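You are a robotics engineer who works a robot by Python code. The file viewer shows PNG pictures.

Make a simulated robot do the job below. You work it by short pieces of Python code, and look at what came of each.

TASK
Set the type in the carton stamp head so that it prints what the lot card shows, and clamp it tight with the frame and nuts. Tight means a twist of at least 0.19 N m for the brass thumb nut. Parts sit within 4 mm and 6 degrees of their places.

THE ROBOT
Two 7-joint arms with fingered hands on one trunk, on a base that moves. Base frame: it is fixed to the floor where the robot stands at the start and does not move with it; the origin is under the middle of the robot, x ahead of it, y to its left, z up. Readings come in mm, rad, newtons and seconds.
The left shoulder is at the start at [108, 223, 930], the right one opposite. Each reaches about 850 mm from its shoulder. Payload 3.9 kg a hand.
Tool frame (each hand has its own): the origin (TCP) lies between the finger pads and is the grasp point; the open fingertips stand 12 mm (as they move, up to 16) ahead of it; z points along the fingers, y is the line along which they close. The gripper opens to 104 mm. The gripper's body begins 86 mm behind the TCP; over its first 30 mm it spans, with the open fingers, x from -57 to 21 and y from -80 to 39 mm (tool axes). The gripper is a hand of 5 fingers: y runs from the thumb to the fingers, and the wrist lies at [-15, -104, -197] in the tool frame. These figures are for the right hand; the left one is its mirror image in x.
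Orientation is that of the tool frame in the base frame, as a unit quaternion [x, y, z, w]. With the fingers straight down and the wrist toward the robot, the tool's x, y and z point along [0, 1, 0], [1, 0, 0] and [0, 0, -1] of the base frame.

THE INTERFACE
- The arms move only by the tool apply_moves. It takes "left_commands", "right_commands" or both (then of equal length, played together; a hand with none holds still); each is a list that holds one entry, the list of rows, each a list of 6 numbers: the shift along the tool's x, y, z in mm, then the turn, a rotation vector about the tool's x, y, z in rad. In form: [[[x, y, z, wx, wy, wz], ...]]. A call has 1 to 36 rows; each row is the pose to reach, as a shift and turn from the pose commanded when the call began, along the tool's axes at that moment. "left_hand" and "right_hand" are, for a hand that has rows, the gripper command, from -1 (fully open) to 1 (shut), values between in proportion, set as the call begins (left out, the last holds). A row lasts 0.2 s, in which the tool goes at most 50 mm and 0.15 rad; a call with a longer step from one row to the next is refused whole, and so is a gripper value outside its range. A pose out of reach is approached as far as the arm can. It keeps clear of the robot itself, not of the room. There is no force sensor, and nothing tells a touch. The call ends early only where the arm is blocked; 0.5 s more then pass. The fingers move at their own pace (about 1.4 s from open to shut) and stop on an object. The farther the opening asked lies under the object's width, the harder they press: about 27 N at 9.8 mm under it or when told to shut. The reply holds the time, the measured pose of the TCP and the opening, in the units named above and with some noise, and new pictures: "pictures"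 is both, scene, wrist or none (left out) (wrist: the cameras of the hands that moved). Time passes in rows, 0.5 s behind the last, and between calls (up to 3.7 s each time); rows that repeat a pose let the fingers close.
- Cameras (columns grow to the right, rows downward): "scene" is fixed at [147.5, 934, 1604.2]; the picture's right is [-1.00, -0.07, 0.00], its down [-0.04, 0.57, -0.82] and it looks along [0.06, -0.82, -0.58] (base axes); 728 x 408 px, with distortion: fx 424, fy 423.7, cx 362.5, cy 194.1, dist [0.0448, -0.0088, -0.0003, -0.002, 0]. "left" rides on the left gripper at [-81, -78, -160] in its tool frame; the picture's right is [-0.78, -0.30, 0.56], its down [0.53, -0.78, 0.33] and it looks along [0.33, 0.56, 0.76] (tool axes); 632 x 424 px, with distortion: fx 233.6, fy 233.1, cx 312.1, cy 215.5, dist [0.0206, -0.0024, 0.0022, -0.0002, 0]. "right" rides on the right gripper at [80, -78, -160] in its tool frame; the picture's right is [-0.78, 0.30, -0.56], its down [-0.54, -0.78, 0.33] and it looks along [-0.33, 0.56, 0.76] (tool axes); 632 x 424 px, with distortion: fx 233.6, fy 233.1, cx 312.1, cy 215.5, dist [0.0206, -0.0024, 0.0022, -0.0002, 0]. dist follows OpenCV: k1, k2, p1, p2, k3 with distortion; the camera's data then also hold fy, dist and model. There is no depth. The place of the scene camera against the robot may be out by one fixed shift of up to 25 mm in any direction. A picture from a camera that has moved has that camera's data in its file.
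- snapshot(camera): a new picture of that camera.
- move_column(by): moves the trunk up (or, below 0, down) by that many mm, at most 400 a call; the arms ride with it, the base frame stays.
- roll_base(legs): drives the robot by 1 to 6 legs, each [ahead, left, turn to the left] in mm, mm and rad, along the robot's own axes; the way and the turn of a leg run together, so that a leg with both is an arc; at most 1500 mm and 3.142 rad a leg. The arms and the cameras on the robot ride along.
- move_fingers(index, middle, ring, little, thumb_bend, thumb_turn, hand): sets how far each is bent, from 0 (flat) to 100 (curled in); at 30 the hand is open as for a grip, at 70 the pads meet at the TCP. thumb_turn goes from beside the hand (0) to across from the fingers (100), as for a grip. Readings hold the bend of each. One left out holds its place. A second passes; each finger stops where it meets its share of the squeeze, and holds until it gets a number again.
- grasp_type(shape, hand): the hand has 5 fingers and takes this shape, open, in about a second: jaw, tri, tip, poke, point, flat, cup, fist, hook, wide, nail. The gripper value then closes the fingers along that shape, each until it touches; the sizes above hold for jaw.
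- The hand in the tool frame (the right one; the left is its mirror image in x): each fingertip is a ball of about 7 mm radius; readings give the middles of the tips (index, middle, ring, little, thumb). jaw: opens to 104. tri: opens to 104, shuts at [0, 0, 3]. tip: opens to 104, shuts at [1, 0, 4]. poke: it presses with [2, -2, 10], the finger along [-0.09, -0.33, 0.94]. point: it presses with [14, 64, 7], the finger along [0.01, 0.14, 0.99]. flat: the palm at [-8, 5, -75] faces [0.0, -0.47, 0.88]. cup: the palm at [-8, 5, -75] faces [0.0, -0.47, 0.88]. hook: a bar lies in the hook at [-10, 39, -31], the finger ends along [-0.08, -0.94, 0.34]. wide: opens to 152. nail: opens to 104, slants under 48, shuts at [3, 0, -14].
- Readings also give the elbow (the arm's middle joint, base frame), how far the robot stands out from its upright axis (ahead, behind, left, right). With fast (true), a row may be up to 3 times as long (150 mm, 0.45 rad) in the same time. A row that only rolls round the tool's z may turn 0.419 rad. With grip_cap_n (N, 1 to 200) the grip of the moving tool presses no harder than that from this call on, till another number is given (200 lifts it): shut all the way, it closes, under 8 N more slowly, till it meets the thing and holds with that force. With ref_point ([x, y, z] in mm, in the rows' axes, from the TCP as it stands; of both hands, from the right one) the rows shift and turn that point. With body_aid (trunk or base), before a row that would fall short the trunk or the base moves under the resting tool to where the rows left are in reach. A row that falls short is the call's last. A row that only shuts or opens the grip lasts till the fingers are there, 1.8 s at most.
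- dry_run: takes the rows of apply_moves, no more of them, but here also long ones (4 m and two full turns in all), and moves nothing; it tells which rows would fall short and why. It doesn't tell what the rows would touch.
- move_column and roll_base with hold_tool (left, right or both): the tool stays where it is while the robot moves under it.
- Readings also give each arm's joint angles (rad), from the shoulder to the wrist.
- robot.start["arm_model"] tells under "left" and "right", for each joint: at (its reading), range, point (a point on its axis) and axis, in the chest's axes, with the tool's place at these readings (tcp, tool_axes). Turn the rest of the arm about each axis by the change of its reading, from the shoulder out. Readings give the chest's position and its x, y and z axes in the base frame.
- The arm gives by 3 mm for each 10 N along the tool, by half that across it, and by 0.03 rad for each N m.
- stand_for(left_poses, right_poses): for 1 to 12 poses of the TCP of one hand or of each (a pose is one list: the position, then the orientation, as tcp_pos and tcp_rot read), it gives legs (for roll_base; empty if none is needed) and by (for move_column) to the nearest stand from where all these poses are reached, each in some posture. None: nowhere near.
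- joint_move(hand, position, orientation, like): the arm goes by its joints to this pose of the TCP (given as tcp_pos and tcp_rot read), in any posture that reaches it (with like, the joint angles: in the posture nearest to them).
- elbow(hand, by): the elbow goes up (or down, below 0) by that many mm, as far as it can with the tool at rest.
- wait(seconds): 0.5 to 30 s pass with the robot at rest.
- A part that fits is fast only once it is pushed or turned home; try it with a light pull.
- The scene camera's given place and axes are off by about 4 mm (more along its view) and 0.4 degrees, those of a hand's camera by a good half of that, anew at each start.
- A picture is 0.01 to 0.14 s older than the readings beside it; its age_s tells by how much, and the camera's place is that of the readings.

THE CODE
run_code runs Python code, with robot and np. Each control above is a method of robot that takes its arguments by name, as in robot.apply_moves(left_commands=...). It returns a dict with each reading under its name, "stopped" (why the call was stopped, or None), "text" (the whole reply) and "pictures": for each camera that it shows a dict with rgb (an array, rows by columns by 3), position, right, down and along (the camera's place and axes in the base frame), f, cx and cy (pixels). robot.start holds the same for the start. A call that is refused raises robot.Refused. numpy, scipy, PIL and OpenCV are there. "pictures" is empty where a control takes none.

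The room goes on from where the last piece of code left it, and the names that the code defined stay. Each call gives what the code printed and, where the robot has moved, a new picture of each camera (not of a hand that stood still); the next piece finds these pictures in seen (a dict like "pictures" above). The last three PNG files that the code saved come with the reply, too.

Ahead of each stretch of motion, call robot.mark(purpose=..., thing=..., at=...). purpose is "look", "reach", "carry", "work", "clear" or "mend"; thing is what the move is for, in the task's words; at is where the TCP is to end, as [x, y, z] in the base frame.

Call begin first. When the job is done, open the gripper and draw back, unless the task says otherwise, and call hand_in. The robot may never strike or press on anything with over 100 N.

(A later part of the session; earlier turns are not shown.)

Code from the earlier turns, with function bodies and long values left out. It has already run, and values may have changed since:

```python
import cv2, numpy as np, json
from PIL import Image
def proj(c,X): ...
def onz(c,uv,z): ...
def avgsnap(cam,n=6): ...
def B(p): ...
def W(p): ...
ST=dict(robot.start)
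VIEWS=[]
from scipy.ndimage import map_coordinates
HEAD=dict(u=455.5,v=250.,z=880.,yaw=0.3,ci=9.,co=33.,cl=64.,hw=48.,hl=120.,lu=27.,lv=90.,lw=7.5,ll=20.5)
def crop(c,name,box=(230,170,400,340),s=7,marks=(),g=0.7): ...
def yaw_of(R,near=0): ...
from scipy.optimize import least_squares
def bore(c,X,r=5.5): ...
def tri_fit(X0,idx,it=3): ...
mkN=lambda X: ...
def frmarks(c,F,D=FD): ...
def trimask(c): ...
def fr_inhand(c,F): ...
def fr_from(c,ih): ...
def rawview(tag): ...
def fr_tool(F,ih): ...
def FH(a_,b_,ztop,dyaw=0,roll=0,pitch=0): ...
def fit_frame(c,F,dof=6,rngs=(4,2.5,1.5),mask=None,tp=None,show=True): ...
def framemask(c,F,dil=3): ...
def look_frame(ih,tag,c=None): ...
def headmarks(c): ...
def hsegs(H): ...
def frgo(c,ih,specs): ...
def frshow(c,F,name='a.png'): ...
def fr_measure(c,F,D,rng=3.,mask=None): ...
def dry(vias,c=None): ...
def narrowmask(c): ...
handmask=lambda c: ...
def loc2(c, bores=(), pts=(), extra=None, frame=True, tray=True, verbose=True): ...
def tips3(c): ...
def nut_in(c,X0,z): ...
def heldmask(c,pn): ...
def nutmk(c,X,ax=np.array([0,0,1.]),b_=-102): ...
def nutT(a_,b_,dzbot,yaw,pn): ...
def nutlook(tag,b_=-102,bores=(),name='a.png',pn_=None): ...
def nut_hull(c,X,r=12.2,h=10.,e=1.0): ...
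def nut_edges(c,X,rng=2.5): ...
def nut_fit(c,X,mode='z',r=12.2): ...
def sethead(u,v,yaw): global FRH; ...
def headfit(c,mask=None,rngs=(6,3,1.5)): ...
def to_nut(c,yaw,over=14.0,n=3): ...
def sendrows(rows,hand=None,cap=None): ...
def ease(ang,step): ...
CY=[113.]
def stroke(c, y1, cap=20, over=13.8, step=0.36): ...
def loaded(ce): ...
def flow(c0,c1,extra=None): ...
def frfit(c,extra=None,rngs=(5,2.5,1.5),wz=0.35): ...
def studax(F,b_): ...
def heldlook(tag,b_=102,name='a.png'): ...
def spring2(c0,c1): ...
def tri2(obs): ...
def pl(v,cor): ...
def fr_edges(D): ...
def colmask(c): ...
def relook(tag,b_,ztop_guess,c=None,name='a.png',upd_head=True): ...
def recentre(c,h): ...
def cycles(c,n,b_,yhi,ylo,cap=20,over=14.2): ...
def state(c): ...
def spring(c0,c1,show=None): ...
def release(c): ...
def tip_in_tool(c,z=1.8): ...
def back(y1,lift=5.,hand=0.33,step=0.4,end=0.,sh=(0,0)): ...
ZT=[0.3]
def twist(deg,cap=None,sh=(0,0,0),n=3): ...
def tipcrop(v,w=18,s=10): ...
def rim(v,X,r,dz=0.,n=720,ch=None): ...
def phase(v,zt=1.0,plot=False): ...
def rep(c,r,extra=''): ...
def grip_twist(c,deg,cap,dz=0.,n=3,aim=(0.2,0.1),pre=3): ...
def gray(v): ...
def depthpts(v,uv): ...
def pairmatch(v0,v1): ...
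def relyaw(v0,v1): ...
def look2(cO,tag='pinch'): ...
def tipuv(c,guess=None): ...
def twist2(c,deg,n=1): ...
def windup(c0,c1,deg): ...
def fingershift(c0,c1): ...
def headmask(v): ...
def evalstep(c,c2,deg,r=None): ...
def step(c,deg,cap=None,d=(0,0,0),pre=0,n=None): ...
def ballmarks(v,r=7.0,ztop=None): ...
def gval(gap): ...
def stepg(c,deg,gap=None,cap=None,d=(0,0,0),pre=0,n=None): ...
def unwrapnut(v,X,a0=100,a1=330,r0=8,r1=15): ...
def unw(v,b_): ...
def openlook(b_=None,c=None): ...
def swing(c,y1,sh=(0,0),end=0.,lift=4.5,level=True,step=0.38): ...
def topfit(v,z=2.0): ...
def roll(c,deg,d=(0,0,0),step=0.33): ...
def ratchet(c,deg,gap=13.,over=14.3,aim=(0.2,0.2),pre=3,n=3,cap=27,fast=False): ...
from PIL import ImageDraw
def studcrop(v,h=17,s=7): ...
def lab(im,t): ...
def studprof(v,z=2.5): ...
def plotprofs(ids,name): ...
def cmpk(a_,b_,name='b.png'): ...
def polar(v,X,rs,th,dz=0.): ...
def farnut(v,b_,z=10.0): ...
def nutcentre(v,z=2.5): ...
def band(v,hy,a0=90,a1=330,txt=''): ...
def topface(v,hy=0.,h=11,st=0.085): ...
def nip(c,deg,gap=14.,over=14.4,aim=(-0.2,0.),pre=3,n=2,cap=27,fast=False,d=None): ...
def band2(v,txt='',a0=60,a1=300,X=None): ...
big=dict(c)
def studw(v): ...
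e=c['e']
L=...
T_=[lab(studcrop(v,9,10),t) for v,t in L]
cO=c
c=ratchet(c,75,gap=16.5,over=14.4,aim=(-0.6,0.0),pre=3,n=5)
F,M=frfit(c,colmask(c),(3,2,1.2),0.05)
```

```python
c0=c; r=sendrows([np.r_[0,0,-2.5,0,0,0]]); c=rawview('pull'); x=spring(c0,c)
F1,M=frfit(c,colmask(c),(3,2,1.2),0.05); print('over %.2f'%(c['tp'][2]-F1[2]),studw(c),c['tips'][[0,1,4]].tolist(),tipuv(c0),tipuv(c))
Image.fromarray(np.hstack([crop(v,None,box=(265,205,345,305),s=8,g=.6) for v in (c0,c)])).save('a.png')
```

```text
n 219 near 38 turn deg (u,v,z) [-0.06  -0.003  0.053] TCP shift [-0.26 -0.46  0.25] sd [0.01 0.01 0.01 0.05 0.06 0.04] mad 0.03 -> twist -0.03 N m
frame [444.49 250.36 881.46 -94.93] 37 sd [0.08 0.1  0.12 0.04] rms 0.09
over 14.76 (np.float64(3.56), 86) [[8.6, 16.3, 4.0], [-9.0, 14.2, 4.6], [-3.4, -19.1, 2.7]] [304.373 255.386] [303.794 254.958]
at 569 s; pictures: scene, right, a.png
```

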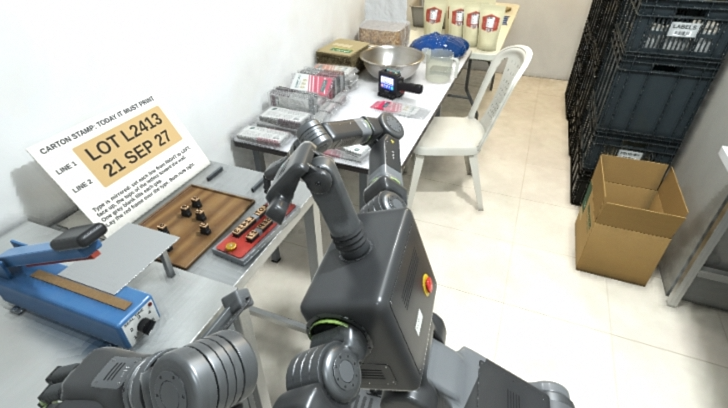

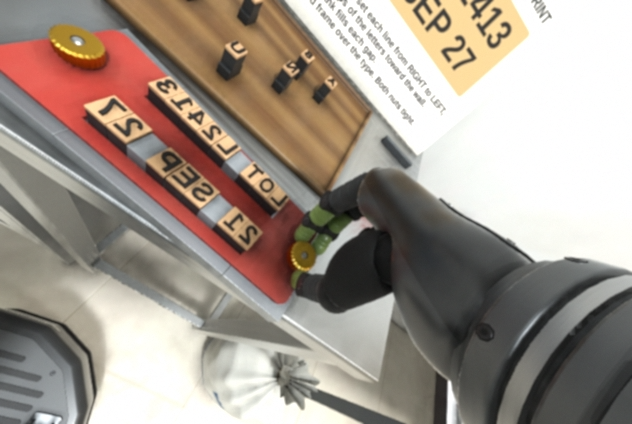

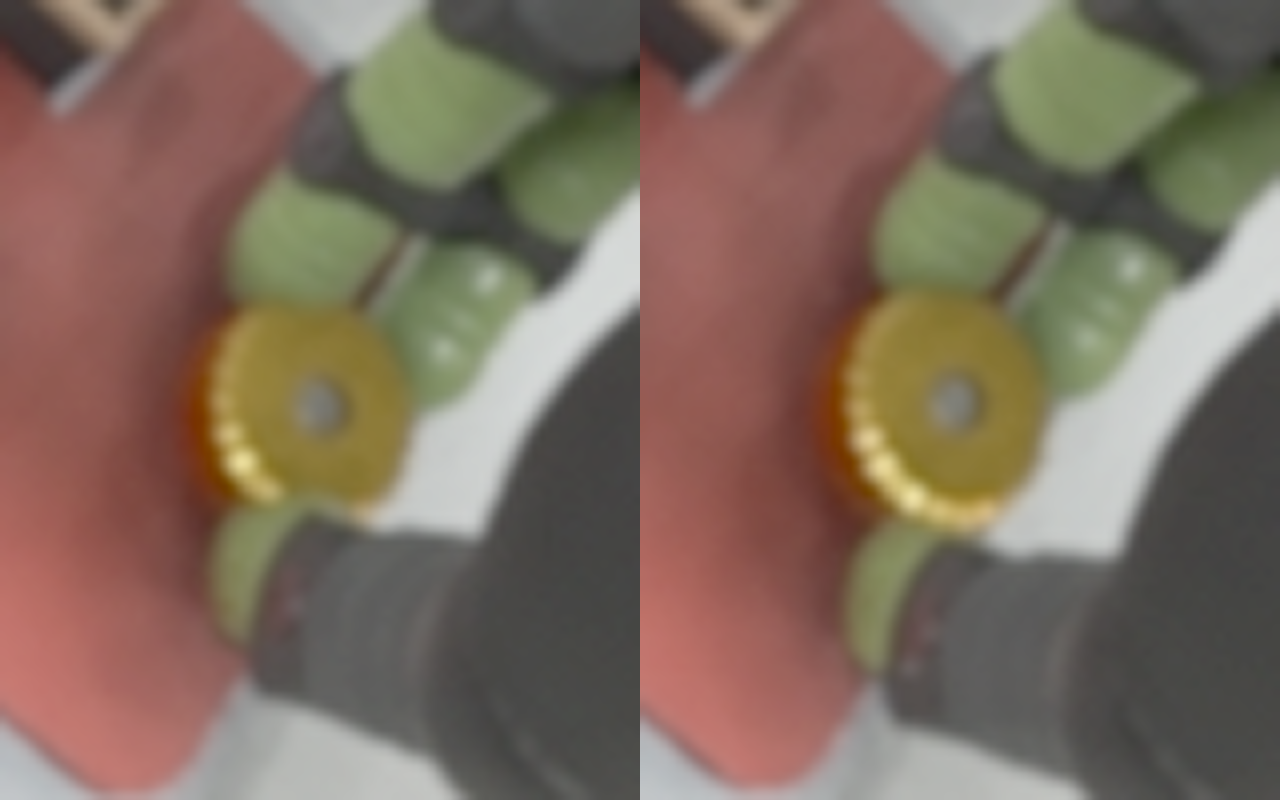

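```python
HP={235:(446.7,243.3,-2.9),237:(445,243,-2.9),238:(445.8,244.5,-2.9),239:(446.1,242.5,-2.9),240:(446.1,242.6,-2.9),242:(448.5,239.5,-2.3),243:(446.5,239.3,-2.2),244:(447.3,239,-2.3),245:(446.5,240.4,-2.5),246:(446.5,240,-2.45),247:(446.5,240,-2.45),248:(446.5,240,-2.45),249:(446.2,242,-2.4),250:(446.5,242,-2.6),251:(448.5,241.6,-2.9),252:(447,242,-3),253:(446.5,242.6,-3),254:(447.6,242.5,-3.4),255:(447,243,-3),256:(446.7,244.6,-2.9),257:(444.2,248.3,-3.9),258:(444.4,249.1,-4.3),259:(443.8,249.4,-4.85),261:(444.1,251.4,-5.07),262:(444.5,250.4,-4.93)}
keep=dict(HEAD); import io,contextlib
RES={}
for i,hp in HP.items():
    v=VIEWS[i]; sethead(hp[0]+.2,hp[1]+.2,hp[2])
    try:
        with contextlib.redirect_stdout(io.StringIO()): F,M=frfit(v,colmask(v),(5,3,2,1.2),0.05)
        axx=studax(F,-102); X=np.array(onz(v,tipuv(v),F[2]+12.2)).ravel(); cam=B(v['position']-X); az=np.degrees(np.arctan2(cam[1],cam[0]))%360
        RES[i]=(F,B(X-axx)[:2],cam); print(i,v['tag'][:8],'az %.0f'%az,'off',B(X-axx)[:2].round(2),'over %.1f'%(v['tp'][2]-F[2]),len(M),studw(v))
    except Exception as ex: print(i,ex)
sethead(444.3+.2,250.8+.2,-5.0)
for i in (193,194,199,200,205,210,211,212): print(i,round(yaw_of(VIEWS[i]['R'],20)),studw(VIEWS[i]))
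```

```text
235 at nut R az 247 off [-0.14 -0.37] over 15.4 56 (np.float64(5.29), 79)
237 twist az 227 off [ 0.03 -0.51] over 13.4 61 (np.float64(5.32), 29)
238 twist az 207 off [ 0.09 -0.69] over 13.6 49 (np.float64(5.82), 27)
239 twist az 187 off [ 0.15 -0.25] over 13.8 45 (np.float64(5.0), 26)
240 released az 187 off [ 0.15 -0.4 ] over 13.8 42 (np.float64(4.73), 76)
242 recentre az 217 off [-0.15 -0.8 ] over 14.9 51 (np.float64(5.44), 82)
243 twist az 198 off [-0.64 -0.82] over 13.4 48 (np.float64(6.06), 36)
244 twist az 190 off [-1.04 -0.67] over 13.2 45 (np.float64(5.05), 71)
245 twist az 183 off [-1.37 -0.43] over 13.6 44 (np.float64(5.06), 56)
246 released az 182 off [-1.12 -0.69] over 13.2 44 (np.float64(4.58), 91)
247 twist az 116 off [ -2.58 -42.66] over 14.2 12 (np.float64(4.52), 52)
248 twist az 109 off [ -0.71 -18.17] over 13.8 36 (np.float64(4.05), 24)
249 open az 237 off [-0.18 -0.76] over 15.2 74 (np.float64(6.06), 50)
250 twist az 186 off [-1.41 -1.02] over 14.1 44 (np.float64(5.03), 60)
251 twist az 149 off [-0.77 -0.88] over 13.5 44 (np.float64(3.73), 79)
252 twist az 111 off [ -0.86 -18.85] over 14.6 34 (np.float64(3.96), 55)
253 open az 205 off [-0.11 -1.43] over 14.3 49 (np.float64(6.08), 60)
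254 twist az 153 off [-0.7  -1.18] over 15.1 43 (np.float64(3.76), 66)
255 twist az 71 off [-0.35 -1.7 ] over 14.1 24 (np.float64(3.41), 119)
256 open az 240 off [-0.38 -1.54] over 15.5 57 (np.float64(4.76), 65)
257 twist az 174 off [-1.07 -1.3 ] over 13.2 51 (np.float64(6.56), 22)
258 open az 241 off [-0.8  -1.23] over 15.1 56 (np.float64(4.54), 73)
259 open az 218 off [-0.63 -1.45] over 15.0 51 (np.float64(5.53), 71)
261 twist az 143 off [-0.69 -0.96] over 14.3 40 (np.float64(3.19), 92)
262 pull az 143 off [-0.86 -1.08] over 14.8 38 (np.float64(3.56), 86)
193 15 (np.float64(3.0), 37)
194 -3 (np.float64(4.36), 20)
199 15 (np.float64(4.4), 22)
200 -15 (np.float64(4.91), 2)
205 25 (np.float64(5.46), 22)
210 40 (np.float64(5.88), 6)
211 33 (np.float64(6.02), 8)
212 27 (np.float64(5.7), 24)
at 569 s; pictures: none, as the robot has not moved
```

```python
def tri_h(items):
    A=[];b=[]
    for off,cam in items:
        e=cam[:2]/cam[2]; A+= [[1,0,e[0]],[0,1,e[1]]]; b+=list(off)
    A=np.array(A);b=np.array(b); s=np.linalg.lstsq(A,b,rcond=None)[0]; res=b-A@s; sd=np.sqrt(np.diag(np.linalg.inv(A.T@A)))*res.std()*1.2
    return 'lateral',s[:2].round(2),'height %.2f +- %.2f'%(12.2-s[2],sd[2])
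print('R late',tri_h([RES[i][1:] for i in (251,253,254,255,256,257,258,259,261,262)]))
print('R early',tri_h([RES[i][1:] for i in (235,237,238,239,240)]))
RL={}
for i in list(range(179,233)):
    v=VIEWS[i]
    if abs(B(v['tcp'])[1]-350)>12 or B(v['tcp'])[2]>900 or v['tips'][4,1]>-11 : continue
    try:
        p=B(v['tp']); best=None
        for hy in ((v['F'][3]+90,) if 'F' in v else (0,-2,-4,2)):
            sethead(p[0]+102*np.sin(np.radians(hy)),p[1]-102*np.cos(np.radians(hy)),hy)
            with contextlib.redirect_stdout(io.StringIO()): F,M=frfit(v,colmask(v),(6,4,2,1.2),0.05)
            if best is None or len(M)>best[1]: best=(F,len(M))
        F=best[0]; axx=studax(F,102); X=np.array(onz(v,tipuv(v),F[2]+12.2)).ravel(); cam=B(v['position']-X); off=B(X-axx)[:2]
        if np.hypot(*off)<3 and best[1]>25: RL[i]=(F,off,cam); print(i,v['tag'][:8],'az %.0f'%(np.degrees(np.arctan2(cam[1],cam[0]))%360),'off',off.round(2),'over %.1f'%(v['tp'][2]-F[2]),best[1],'hy %.1f'%(F[3]+90))
    except Exception as ex: pass
sethead(444.3+.2,250.8+.2,-5.0)
for nm,rg in (('179-189',range(179,190)),('192-204',range(192,205)),('205-217',range(205,218)),('220-232',range(220,233))):
    it=[RL[i][1:] for i in rg if i in RL]
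    if len(it)>2: print('L',nm,len(it),tri_h(it))
```

```text
R late ('lateral', array([-0.53, -1.28]), 'height 11.97 +- 0.18')
R early ('lateral', array([-0.01, -0.48]), 'height 12.31 +- 0.24')
180 end az 61 off [-0.55  0.47] over 14.0 41 hy -4.1
182 end az 60 off [-0.69  0.6 ] over 14.3 41 hy -4.4
184 end az 61 off [-0.53  0.43] over 14.9 38 hy -4.8
186 end az 61 off [-0.44  0.53] over 14.7 41 hy -4.6
188 end az 61 off [-0.47 -0.66] over 14.1 41 hy -5.2
193 slid L az 151 off [0.44 0.2 ] over 13.6 33 hy -4.0
194 twist az 132 off [ 0.7  -0.12] over 14.0 39 hy -4.1
196 twist az 60 off [1.16 0.06] over 14.7 34 hy -4.4
197 released az 59 off [ 0.84 -0.11] over 14.8 32 hy -4.4
199 twist az 151 off [0.57 0.13] over 13.6 33 hy -4.4
200 twist az 121 off [0.59 0.13] over 12.3 33 hy -4.5
202 twist az 60 off [0.84 0.81] over 12.8 37 hy -4.7
203 released az 60 off [1.21 0.24] over 13.2 35 hy -4.6
205 twist az 161 off [ 0.65 -0.16] over 13.3 33 hy -4.6
209 twist az 186 off [ 0.07 -0.28] over 12.4 27 hy -4.8
210 twist az 176 off [-0.08 -0.11] over 12.1 28 hy -4.8
211 twist az 169 off [ 0.33 -0.09] over 12.3 28 hy -4.9
212 twist az 164 off [0.26 0.02] over 12.1 32 hy -4.8
213 released az 163 off [0.57 0.24] over 13.0 32 hy -4.9
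214 twist az 143 off [ 0.57 -0.06] over 12.9 35 hy -5.2
215 twist az 135 off [ 0.25 -0.17] over 12.6 39 hy -5.6
216 twist az 125 off [0.22 0.05] over 12.3 33 hy -5.8
217 twist az 119 off [0.46 0.02] over 12.4 31 hy -5.7
220 at nut L az 187 off [ 0.14 -0.22] over 13.3 29 hy -1.7
221 slid L az 183 off [ 0.15 -0.46] over 12.1 26 hy -4.7
222 released az 183 off [ 0.34 -0.17] over 13.5 29 hy -4.9
223 twist az 164 off [0.15 0.03] over 12.8 31 hy -5.2
224 released az 165 off [ 0.26 -0.09] over 13.4 32 hy -4.4
225 offset o az 163 off [ 0.42 -0.01] over 14.3 27 hy -4.3
226 pinch az 163 off [ 0.54 -0.06] over 15.6 28 hy -4.4
227 pinch az 152 off [ 0.38 -0.15] over 16.9 32 hy -4.3
229 at nut L az 182 off [-0.1  -0.08] over 12.5 27 hy -4.3
231 released az 162 off [ 0.41 -0.01] over 13.6 32 hy -4.7
232 offset o az 160 off [ 0.37 -0.13] over 14.5 30 hy -4.8
L 179-189 5 ('lateral', array([-13.54, -22.96]), 'height -25.58 +- 33.39')
L 192-204 8 ('lateral', array([ 0.83, -0.09]), 'height 11.71 +- 0.20')
L 205-217 10 ('lateral', array([ 0.47, -0.12]), 'height 11.96 +- 0.26')
L 220-232 11 ('lateral', array([ 0.62, -0.19]), 'height 11.71 +- 0.36')
at 569 s; pictures: none, as the robot has not moved
```

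```python
ZT[0]=2.7; c0=c; c=stepg(c,7.5)
Image.fromarray(np.vstack([band2(VIEWS[261],'held'),band2(c0,'pulled'),band2(c,'+7.5')])).save('b.png')
```

```text
t 569.9 yaw 0.0 B [434.8 147.6 896.5] tips [[9.3, 14.3, 3.9], [-8.8, 15.4, 4.3], [-3.5, -19.3, 2.9]] nut [1.6 0.3] dist [16.  18.4 20.2] | knurl 10.2 amp 3.8 slip 8.4 (stuck: 7.5) | wind -0.10 sum -0.21 lag 0.34 
   span 34.2 gap 16.4 [63.0, 64.0, 98.0, 99.0, 64.0, 100.0]
at 570 s; pictures: scene, right, a.png, b.png
```

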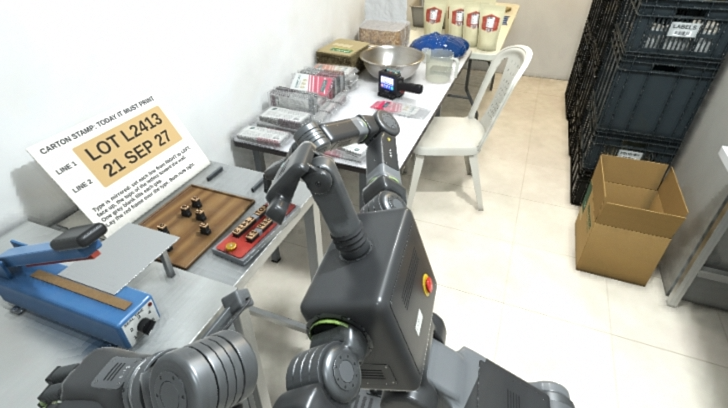

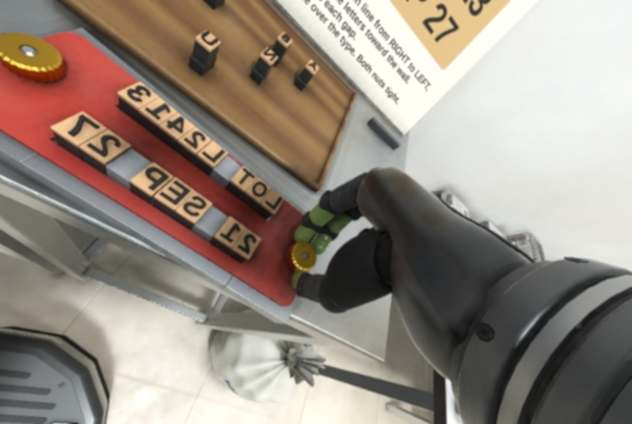

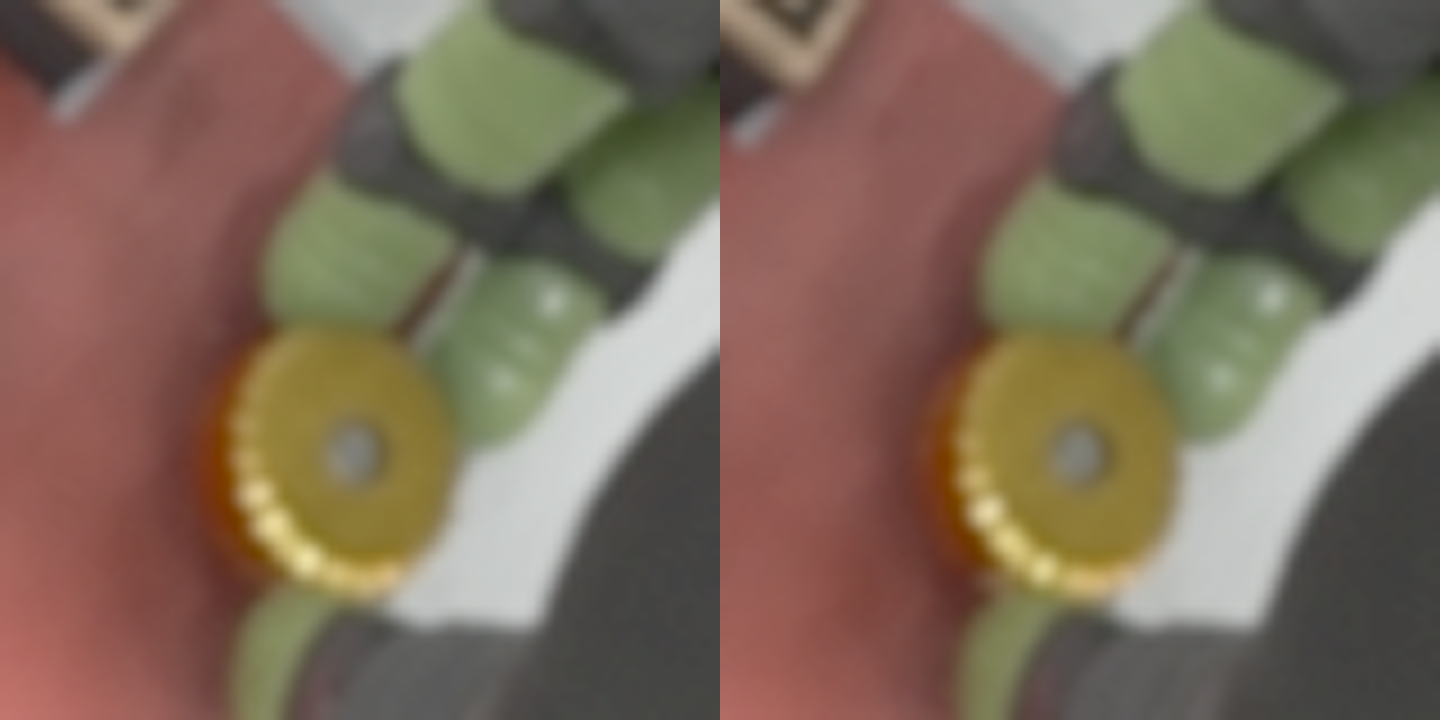

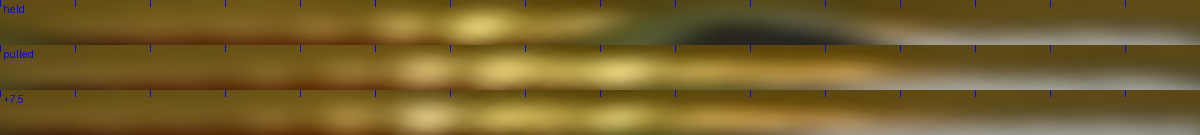

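```python
c0=c; F0,M=frfit(c0,colmask(c0),(3,2,1.2),0.05); print('closed over %.2f'%(c0['tp'][2]-F0[2]),B(c0['tcp']).round(1))
c=release(c0); c=openlook(c=c); print(B(c['tcp']).round(1),studw(c0),studw(c))
Image.fromarray(np.vstack([band2(c0,'closed'),band2(c,'open')])).save('b.png')
Image.fromarray(np.hstack([crop(v,None,box=(265,205,345,305),s=8,g=.6) for v in (c0,c)])).save('a.png')
```

```text
frame [444.07 251.46 883.25 -95.12] 34 sd [0.07 0.11 0.13 0.04] rms 0.08
closed over 14.53 [434.8 147.6 896.5]
t 572.0 lag 0.27 [[9.7, 25.3, 3.7], [-8.4, 24.2, 4.1], [0.5, -26.1, 3.4]]
n 182 near 38 turn deg (u,v,z) [ 0.119 -0.069 -0.018] TCP shift [-0.33  0.74  1.01] sd [0.01 0.01 0.01 0.06 0.06 0.06] mad 0.09 -> twist 0.01 N m
frame [443.86 250.94 881.43 -95.11] 37 sd [0.12 0.24 0.27 0.04] rms 0.08
over frame 15.79 stud axis in tool [2.21 1.19] stud tip [0.91 0.57] knurl 10.0 9.8 3.9 tool z [-0.001 -0.015 -1.   ] [[9.7, 25.3, 3.7], [-8.4, 24.2, 4.1], [0.5, -26.1, 3.4]]
[434.3 148.3 899.1] (np.float64(3.23), 93) (np.float64(3.22), 114)
at 572 s; pictures: scene, right, b.png, a.png
```

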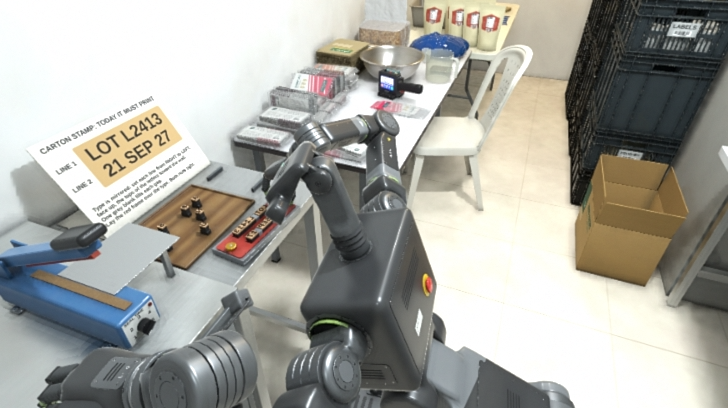

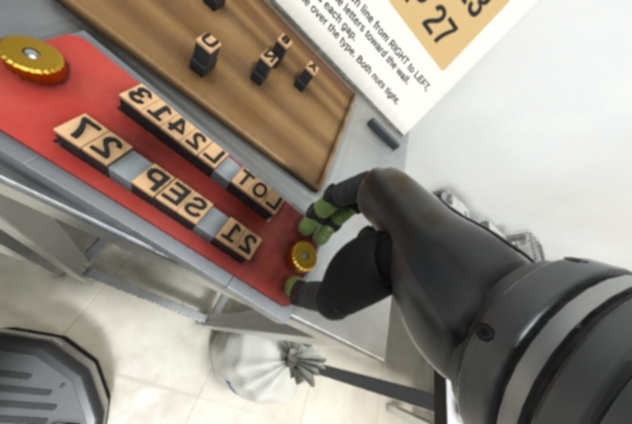

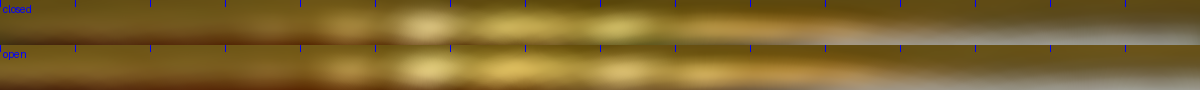

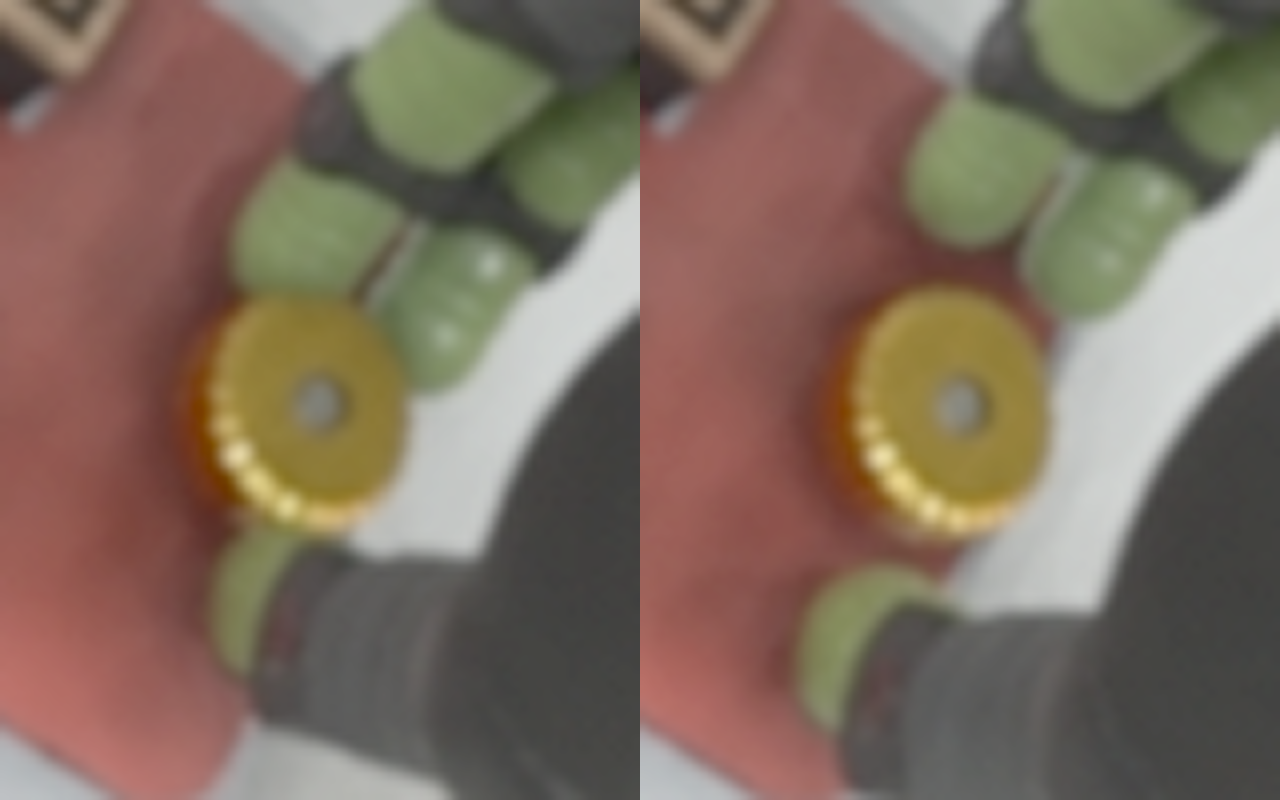

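```python
def outline(v,X,rs=np.arange(9,18,0.05)):
    a_=v['rgb'].astype(float); ch=(a_[...,1]-a_[...,2])/(a_.sum(-1)/3+5); cam=v['position']-X; az=np.arctan2(cam[1],cam[0]); pts=[]
    for dt in np.radians(np.arange(-180,180,4)):
        t=az+np.pi+dt; e=np.array([np.cos(t),np.sin(t),0]); q=proj(v,X+rs[:,None]*e); y=map_coordinates(ch,[q[:,1],q[:,0]],order=3)
        if abs(dt)>np.radians(95): continue
        k1=np.searchsorted(rs,15.3)
        if map_coordinates(a_[...,1]-a_[...,0],[q[k1-35:k1,1],q[k1-35:k1,0]],order=1).max()>6: continue
        hi,lo=y[:10].mean(),y[k1-12:k1].mean()
        if hi-lo<0.25 or lo>0.2: continue
        k=np.where(y<(hi+lo)/2)[0][0]; pts.append((t,rs[k],dt))
    return np.array(pts)
def topoff(v,F,b_):
    axx=studax(F,b_); X=np.array(onz(v,tipuv(v),F[2]+12.0)).ravel(); p=outline(v,X); A=np.c_[np.cos(p[:,0]),np.sin(p[:,0])]
    s=least_squares(lambda x:A@x-(p[:,1]-12.25),[0,0],loss='soft_l1',f_scale=.12); C=X+np.r_[s.x,0]; cam=B(v['position']-X); e=cam[:2]/np.hypot(*cam[:2])
    o=B(C-axx)[:2]; return o,cam,len(p),float(B(C-X)[:2]@e)
HP.update({263:(444.1,251.4,-5.1),264:(443.9,251,-5.1)}); rows_=[]
for i in (235,240,242,246,249,250,251,253,254,256,258,259,261,262,263,264):
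    v=VIEWS[i]
    if i not in RES:
        sethead(*HP[i]); 
        with contextlib.redirect_stdout(io.StringIO()): RES[i]=(frfit(v,colmask(v),(3,2,1.2),0.05)[0],)
    o,cam,n,rel_=topoff(v,RES[i][0],-102); rows_.append((i,o,cam)); print(i,'az %.0f'%(np.degrees(np.arctan2(cam[1],cam[0]))%360),'top centre off axis',o.round(2),n,'toward camera from stud %.2f'%rel_)
print('R early',tri_h([r[1:] for r in rows_ if r[0]<243])); print('R late',tri_h([r[1:] for r in rows_ if r[0]>=251]))
rl=[]
for i in (197,203,213,220,222,224,229,231,232,225):
    if i in RL:
        try: o,cam,n,rel_=topoff(VIEWS[i],RL[i][0],102); rl.append((i,o,cam)); print('L',i,'az %.0f'%(np.degrees(np.arctan2(cam[1],cam[0]))%360),o.round(2),n,'%.2f'%rel_)
        except Exception as ex: pass
print('L',tri_h([r[1:] for r in rl]))
sethead(444.1,251.2,-5.1)
```

```text
235 az 247 top centre off axis [-0.32 -0.53] 47 toward camera from stud 0.36
240 az 187 top centre off axis [ 0.34 -0.22] 38 toward camera from stud -0.06
242 az 217 top centre off axis [-0.16 -0.72] 41 toward camera from stud 0.09
246 az 182 top centre off axis [-0.87 -0.39] 47 toward camera from stud -0.11
249 az 237 top centre off axis [-0.22 -0.89] 39 toward camera from stud 0.28
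250 az 186 top centre off axis [-1.14 -0.82] 19 toward camera from stud -0.15
251 az 149 top centre off axis [-0.44  0.09] 20 toward camera from stud 0.36
253 az 205 top centre off axis [-0.25 -1.55] 43 toward camera from stud 0.31
254 az 153 top centre off axis [-0.2  -0.01] 19 toward camera from stud 0.23
256 az 240 top centre off axis [-0.33 -1.65] 38 toward camera from stud 0.21
258 az 241 top centre off axis [-0.96 -1.34] 34 toward camera from stud 0.30
259 az 218 top centre off axis [-0.74 -1.43] 38 toward camera from stud 0.21
261 az 143 top centre off axis [-0.52  0.15] 18 toward camera from stud 0.67
262 az 143 top centre off axis [-0.79  0.15] 19 toward camera from stud 0.82
263 az 135 top centre off axis [-0.81  0.02] 19 toward camera from stud 1.05
264 az 135 top centre off axis [-0.18 -0.38] 47 toward camera from stud 0.48
R early ('lateral', array([-0.11, -0.54]), 'height 12.33 +- 0.56')
R late ('lateral', array([ 0.23, -0.68]), 'height 10.75 +- 0.25')
L 197 az 59 [ 1.69 -0.09] 47 0.59
L 203 az 60 [2.   0.29] 45 0.58
L 213 az 163 [0.51 0.06] 32 0.13
L 220 az 187 [ 0.31 -0.03] 42 -0.05
L 222 az 183 [ 0.42 -0.19] 38 0.06
L 224 az 165 [0.49 0.11] 34 -0.03
L 229 az 182 [-0.19  0.12] 39 0.23
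L 231 az 162 [ 0.36 -0.2 ] 26 0.13
L 232 az 160 [ 0.45 -0.13] 36 0.07
L 225 az 163 [0.53 0.01] 37 0.06
L ('lateral', array([ 1.21, -0.25]), 'height 11.07 +- 0.19')
at 572 s; pictures: none, as the robot has not moved
```

```python
tgt=c['tp']+W(np.array([18.,-2.,0]))
robot.mark(purpose='mend',thing='carton stamp head',at=[float(x) for x in tgt])
d=np.array([1.5,0.4,1.0]); sl=c['tR'].T@W(np.array([19.5,-2.,0])); pz=np.array([0,0,2.6])
rows=[np.r_[d,0,0,0]]*3+[np.r_[d+pz,0,0,0]]+[np.r_[d+pz+sl*s,0,0,0] for s in (.15,.45,.78,1.)]+[np.r_[d+pz+sl*.93,0,0,0]]
cO=c; r=sendrows(rows,gval(15.0),27); c=rawview('slid R'); print(r['time_s'],r['stopped'],c['tips'][[0,1,4]].tolist(),r['right_finger_gap'])
sethead(452,250,0.); F,M=frfit(c,colmask(c),(10,6,3,2,1.2),0.05); sethead(F[0]+.2,F[1]+.2,F[3]+90); over=c['tp'][2]-F[2]; ZT[0]=over-12.0
print('over %.2f'%over,tip_in_tool(c,ZT[0]),studw(c),'studs',B(studax(F,-102)).round(1),B(studax(F,102)).round(1))
Image.fromarray(np.hstack([crop(v,None,box=(265,205,345,305),s=8,g=.6) for v in (cO,c)])).save('a.png')
Image.fromarray(np.vstack([band2(cO,'before'),band2(c,'after')])).save('b.png')
```

```text
574.4 None [[8.7, 11.8, 2.6], [-8.1, 12.1, 2.8], [-3.7, -14.4, 2.1]] 15.5
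frame [452.95 252.04 882.34 -90.24] 28 sd [0.07 0.08 0.1  0.04] rms 0.07
over 13.82 (array([304.72, 254.69]), array([1.76, 0.31, 1.8 ])) (np.float64(3.34), 75) studs [452.7 150.2 882.3] [453.6 354.2 882.3]
at 574 s; pictures: scene, right, a.png, b.png
```

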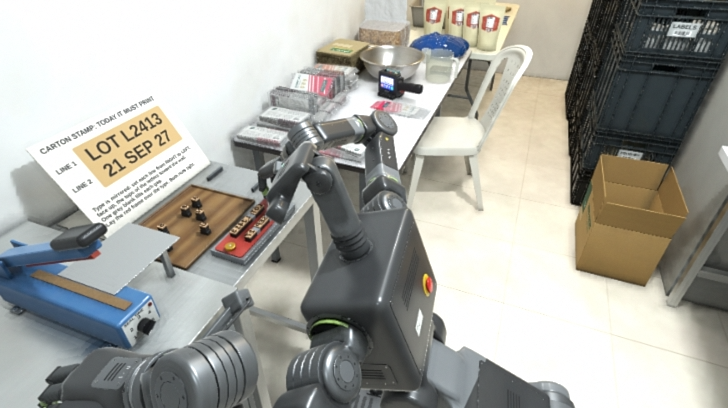

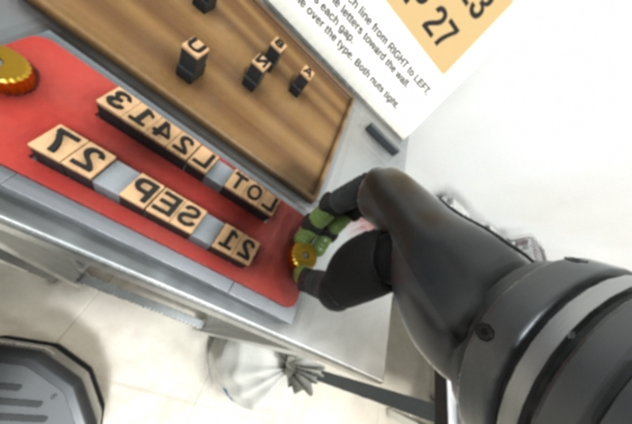

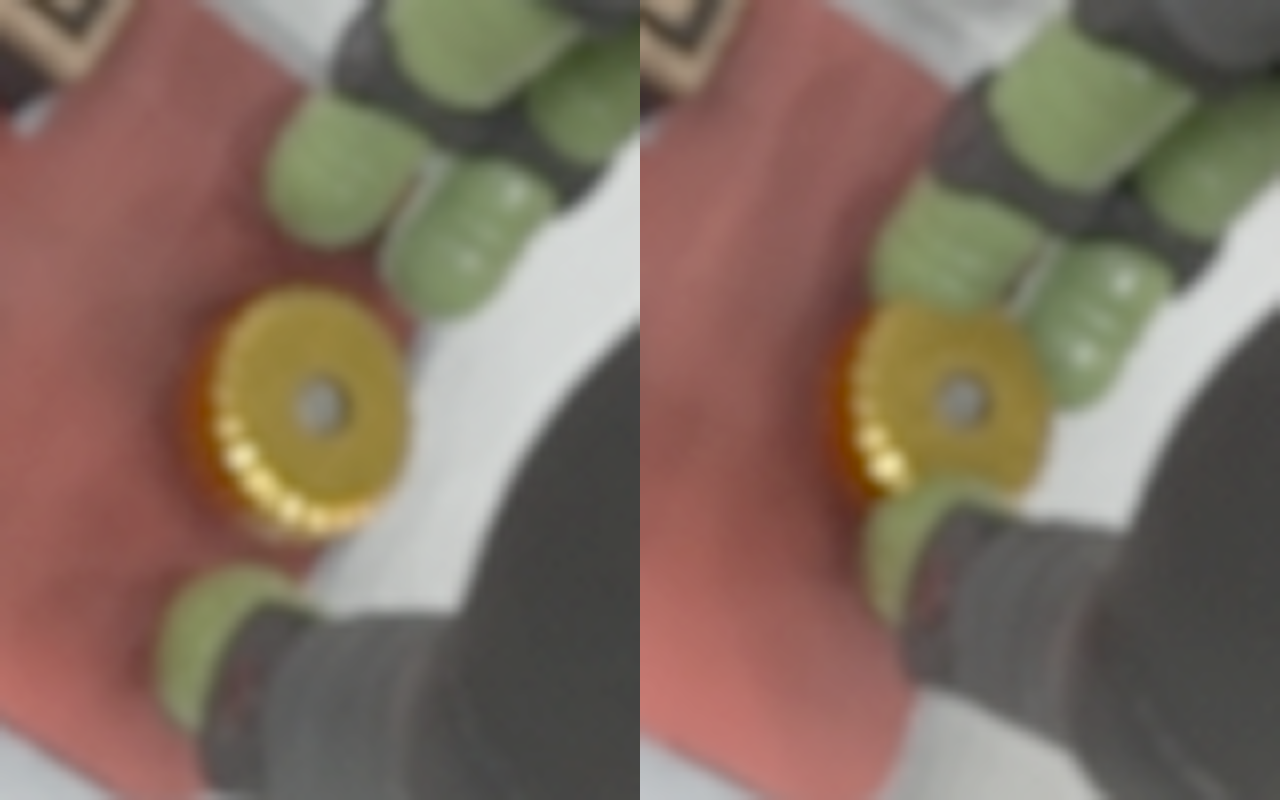

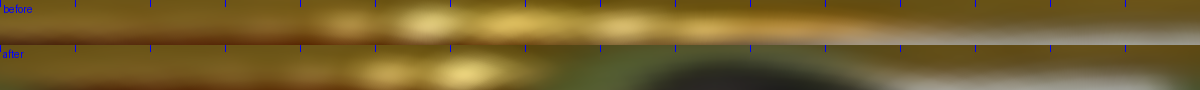

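```python
robot.mark(purpose='work',thing='brass thumb nut',at=[float(x) for x in c['tp']])
c0=c; c=stepg(c,22.5,n=3); print(studw(c))
Image.fromarray(np.vstack([band2(c0,'before'),band2(c,'after')])).save('b.png')
```

```text
t 575.5 yaw -22.5 B [453.1 146.2 897. ] tips [[9.4, 13.0, 3.8], [-9.6, 13.7, 4.5], [-3.9, -15.6, 2.3]] nut [ 2.  -0.7] dist [15.6 18.5 16. ] | knurl 2.2 amp 3.9 slip 6.6 (stuck: 7.5) | wind -0.11 sum -0.32 lag 0.30 
   span 28.9 gap 15.0 [66.0, 65.0, 97.0, 98.0, 64.0, 100.0]
(np.float64(3.39), 83)
at 576 s; pictures: scene, right, a.png, b.png
```

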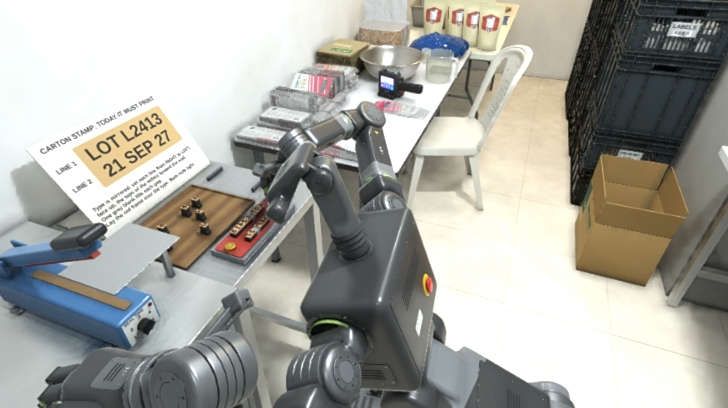

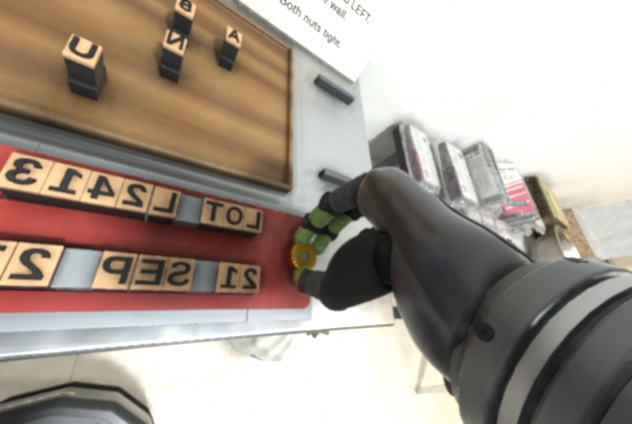

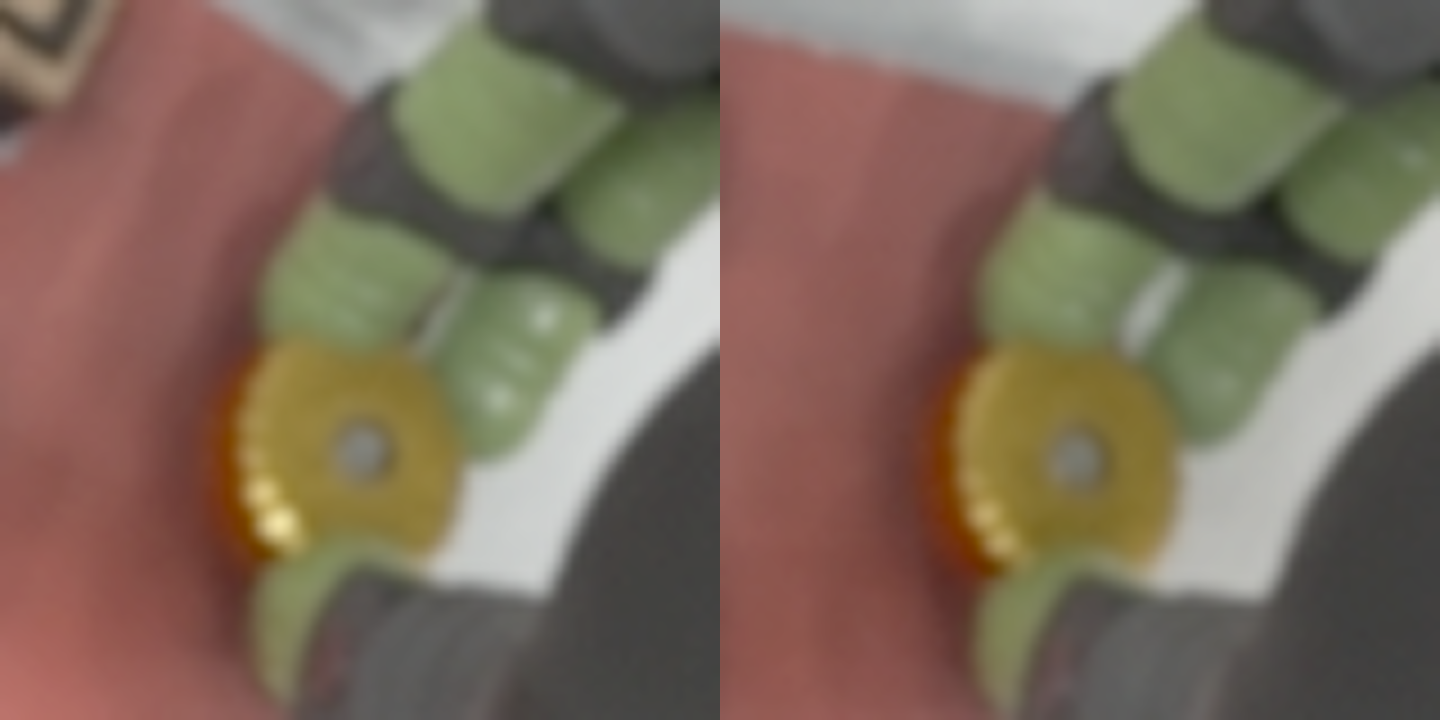

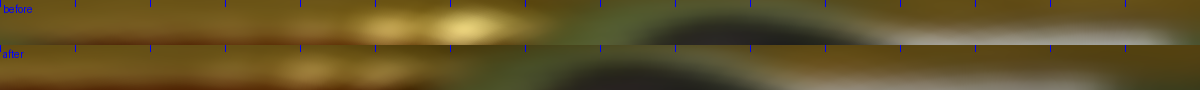

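```python
F,M=frfit(c,colmask(c),(3,2,1.2),0.05); print('over now %.2f'%(c['tp'][2]-F[2]),ST['right_shape'],len(VIEWS))
HYA={i:hp[2] for i,hp in HP.items()}; HYA.update({265:-0.24,266:-0.24})
OV={i:VIEWS[i]['tp'][2]-RES[i][0][2] for i in RES}; OV.update({265:13.8,266:c['tp'][2]-F[2]})
def pts(i,hy,ov):
    v=VIEWS[i]; n_=tip_in_tool(v,ov-12.0)[1]; y=yaw_of(v['tR'],20); out=[]
    for k,T in enumerate(v['tips'][[0,1,4]]):
        d=T[:2]-n_[:2]; az=(y+np.degrees(np.arctan2(d[0],d[1]))-hy)%360; out.append((az,np.hypot(*d),k,ov-T[2],i))
    return out
P1=[p for i in (237,238,239,243,244,245,247,248,250,251,252,254,255,257,261,262,263,265,266) for p in pts(i,HYA[i],OV[i])]
P2=[p for i in (210,211,212,214,215,216,217) for p in pts(i,RL[i][0][3]+90,VIEWS[i]['tp'][2]-RL[i][0][2])]
P3=[p for i in (221,223) for p in pts(i,RL[i][0][3]+90,VIEWS[i]['tp'][2]-RL[i][0][2])]+pts(230,-4.5,12.8)+pts(206,-4.6,13)
P0=[p for i in (180,182,184,186,188,193,194,196,199,200,202,205) for p in pts(i,RL[i][0][3]+90,VIEWS[i]['tp'][2]-RL[i][0][2])]
I=Image.new('RGB',(1400,1000),'white'); D=ImageDraw.Draw(I)
for row,(P,nm) in enumerate(((P1,'nut1'),(P2+P3,'nut2 stuck'),(P0,'nut2 free'))):
    y0=row*330
    for dd in (13,15,17,19): D.line([(0,y0+320-(dd-11)*30),(1400,y0+320-(dd-11)*30)],fill='lightgray'); D.text((0,y0+310-(dd-11)*30),str(dd),fill='black')
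    for a in range(0,361,30): D.text((20+a*3.7,y0+315),str(a),fill='black')
    D.text((600,y0+2),nm,fill='black')
    for az,d_,k,h,i in P:
        x,y=20+az*3.7,y0+320-(d_-11)*30; D.ellipse([x-4,y-4,x+4,y+4],fill=('red','green','blue')[k]); D.text((x+5,y-5),str(i),fill='gray')
I.save('a.png')
for i,cy in ((210,40),(211,33),(212,27),(213,27),(214,7),(215,-1),(216,-11),(217,-17),(221,47),(222,47),(223,27),(224,27),(230,25),(231,25)): print(i,'lag %.2f'%(yaw_of(VIEWS[i]['R'],cy)-cy),end='; ')
print()
for a,b in ((212,213),(223,224),(230,231),(206,207),(202,203),(196,197)): print(a,b,end=' '); sethead(*( (RL.get(b,RL[213])[0][0],RL.get(b,RL[213])[0][1],-4.6) )); spring(VIEWS[a],VIEWS[b])
sethead(F[0]+.2,F[1]+.2,F[3]+90)
```

```text
frame [455.11 256.63 880.53 -90.59] 14 sd [  3.77 155.46   3.38   0.5 ] rms 0.08
over now 16.07 tri 267
210 lag 0.02; 211 lag 0.27; 212 lag 0.49; 213 lag 0.08; 214 lag 0.29; 215 lag 0.04; 216 lag 0.24; 217 lag 0.03; 221 lag 0.23; 222 lag 0.23; 223 lag 0.08; 224 lag 0.17; 230 lag -0.35; 231 lag -0.19; 
212 213 n 228 near 4 turn deg (u,v,z) [-0.048 -0.085 -0.377] TCP shift [ 1.48 -0.46 -0.01] sd [0.01 0.01 0.01 0.07 0.11 0.07] mad 0.07 -> twist 0.22 N m
223 224 n 241 near 5 turn deg (u,v,z) [ 0.006 -0.132  0.307] TCP shift [-0.34  1.37  1.06] sd [0.01 0.01 0.01 0.06 0.09 0.07] mad 0.06 -> twist -0.18 N m
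230 231 n 234 near 4 turn deg (u,v,z) [ 0.106 -0.019  0.19 ] TCP shift [0.07 0.81 1.43] sd [0.01 0.01 0.01 0.06 0.07 0.07] mad 0.08 -> twist -0.11 N m
206 207 n 284 near 63 turn deg (u,v,z) [-0.068 -0.067 -0.14 ] TCP shift [-0.33 -1.3   0.39] sd [0.01 0.01 0.01 0.03 0.04 0.06] mad 0.10 -> twist 0.08 N m
202 203 n 257 near 71 turn deg (u,v,z) [ 0.001  0.032 -0.058] TCP shift [ 0.42 -0.21  0.18] sd [0.01 0.01 0.01 0.04 0.03 0.06] mad 0.17 -> twist 0.03 N m
196 197 n 261 near 73 turn deg (u,v,z) [-0.095  0.105 -0.217] TCP shift [ 0.26  0.02 -0.1 ] sd [0.01 0.01 0.01 0.05 0.04 0.06] mad 0.14 -> twist 0.13 N m
at 576 s; pictures: a.png
```

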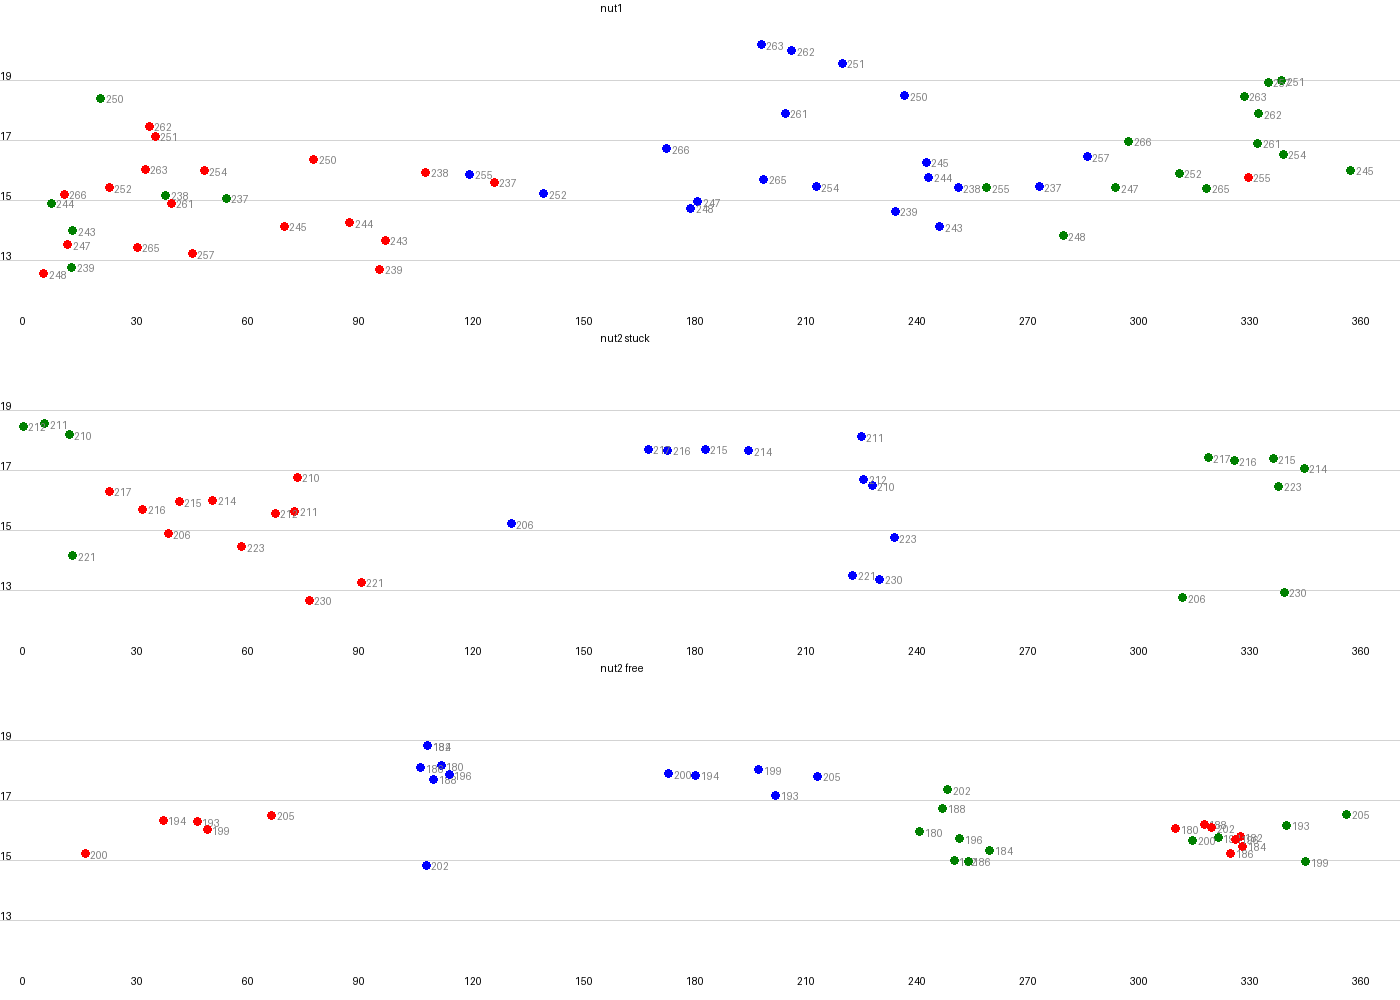

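```python
sethead(453.15,252.2,-0.24); ZT[0]=1.5
def hiq(v,n=10):
    w=dict(v); w['rgb']=avgsnap('right',n)['rgb']; return w
def band3(v,txt='',a0=75,a1=195):
    uv=tipuv(v); X=np.array(onz(v,uv,(v['tp']+v['tR']@np.r_[0,0,2.5])[2])).ravel(); th=np.radians(np.arange(a0,a1,0.1)); pol=polar(v,X,np.arange(8.5,13.,0.05),th)
    lo,hi=np.percentile(pol[...,1],[15,99.8]); pol=np.clip((pol-lo*.8)/(hi-lo*.8)*255,0,255).astype(np.uint8)
    for a in range(a0,a1,15): pol[:10,(a-a0)*10]=(0,0,255)
    return lab(pol,txt)
S=[hiq(c)]
c=stepg(c,4); S.append(hiq(c))
Image.fromarray(np.vstack([band3(VIEWS[265],'265')]+[band3(v,str(k)) for k,v in enumerate(S)])).save('b.png')
```

```text
t 576.2 yaw -26.5 B [452.9 146.5 896.9] tips [[8.2, 13.1, 3.7], [-9.6, 13.7, 4.5], [-3.6, -15.7, 2.5]] nut [ 1.9 -0.6] dist [15.1 18.3 16.1] | knurl 2.9 amp 5.0 slip 4.8 (stuck: 4.0) | wind +0.03 sum -0.29 lag 0.30 
   span 29.1 gap 15.5 [65.0, 65.0, 96.0, 97.0, 64.0, 100.0]
at 576 s; pictures: scene, right, a.png, b.png
```

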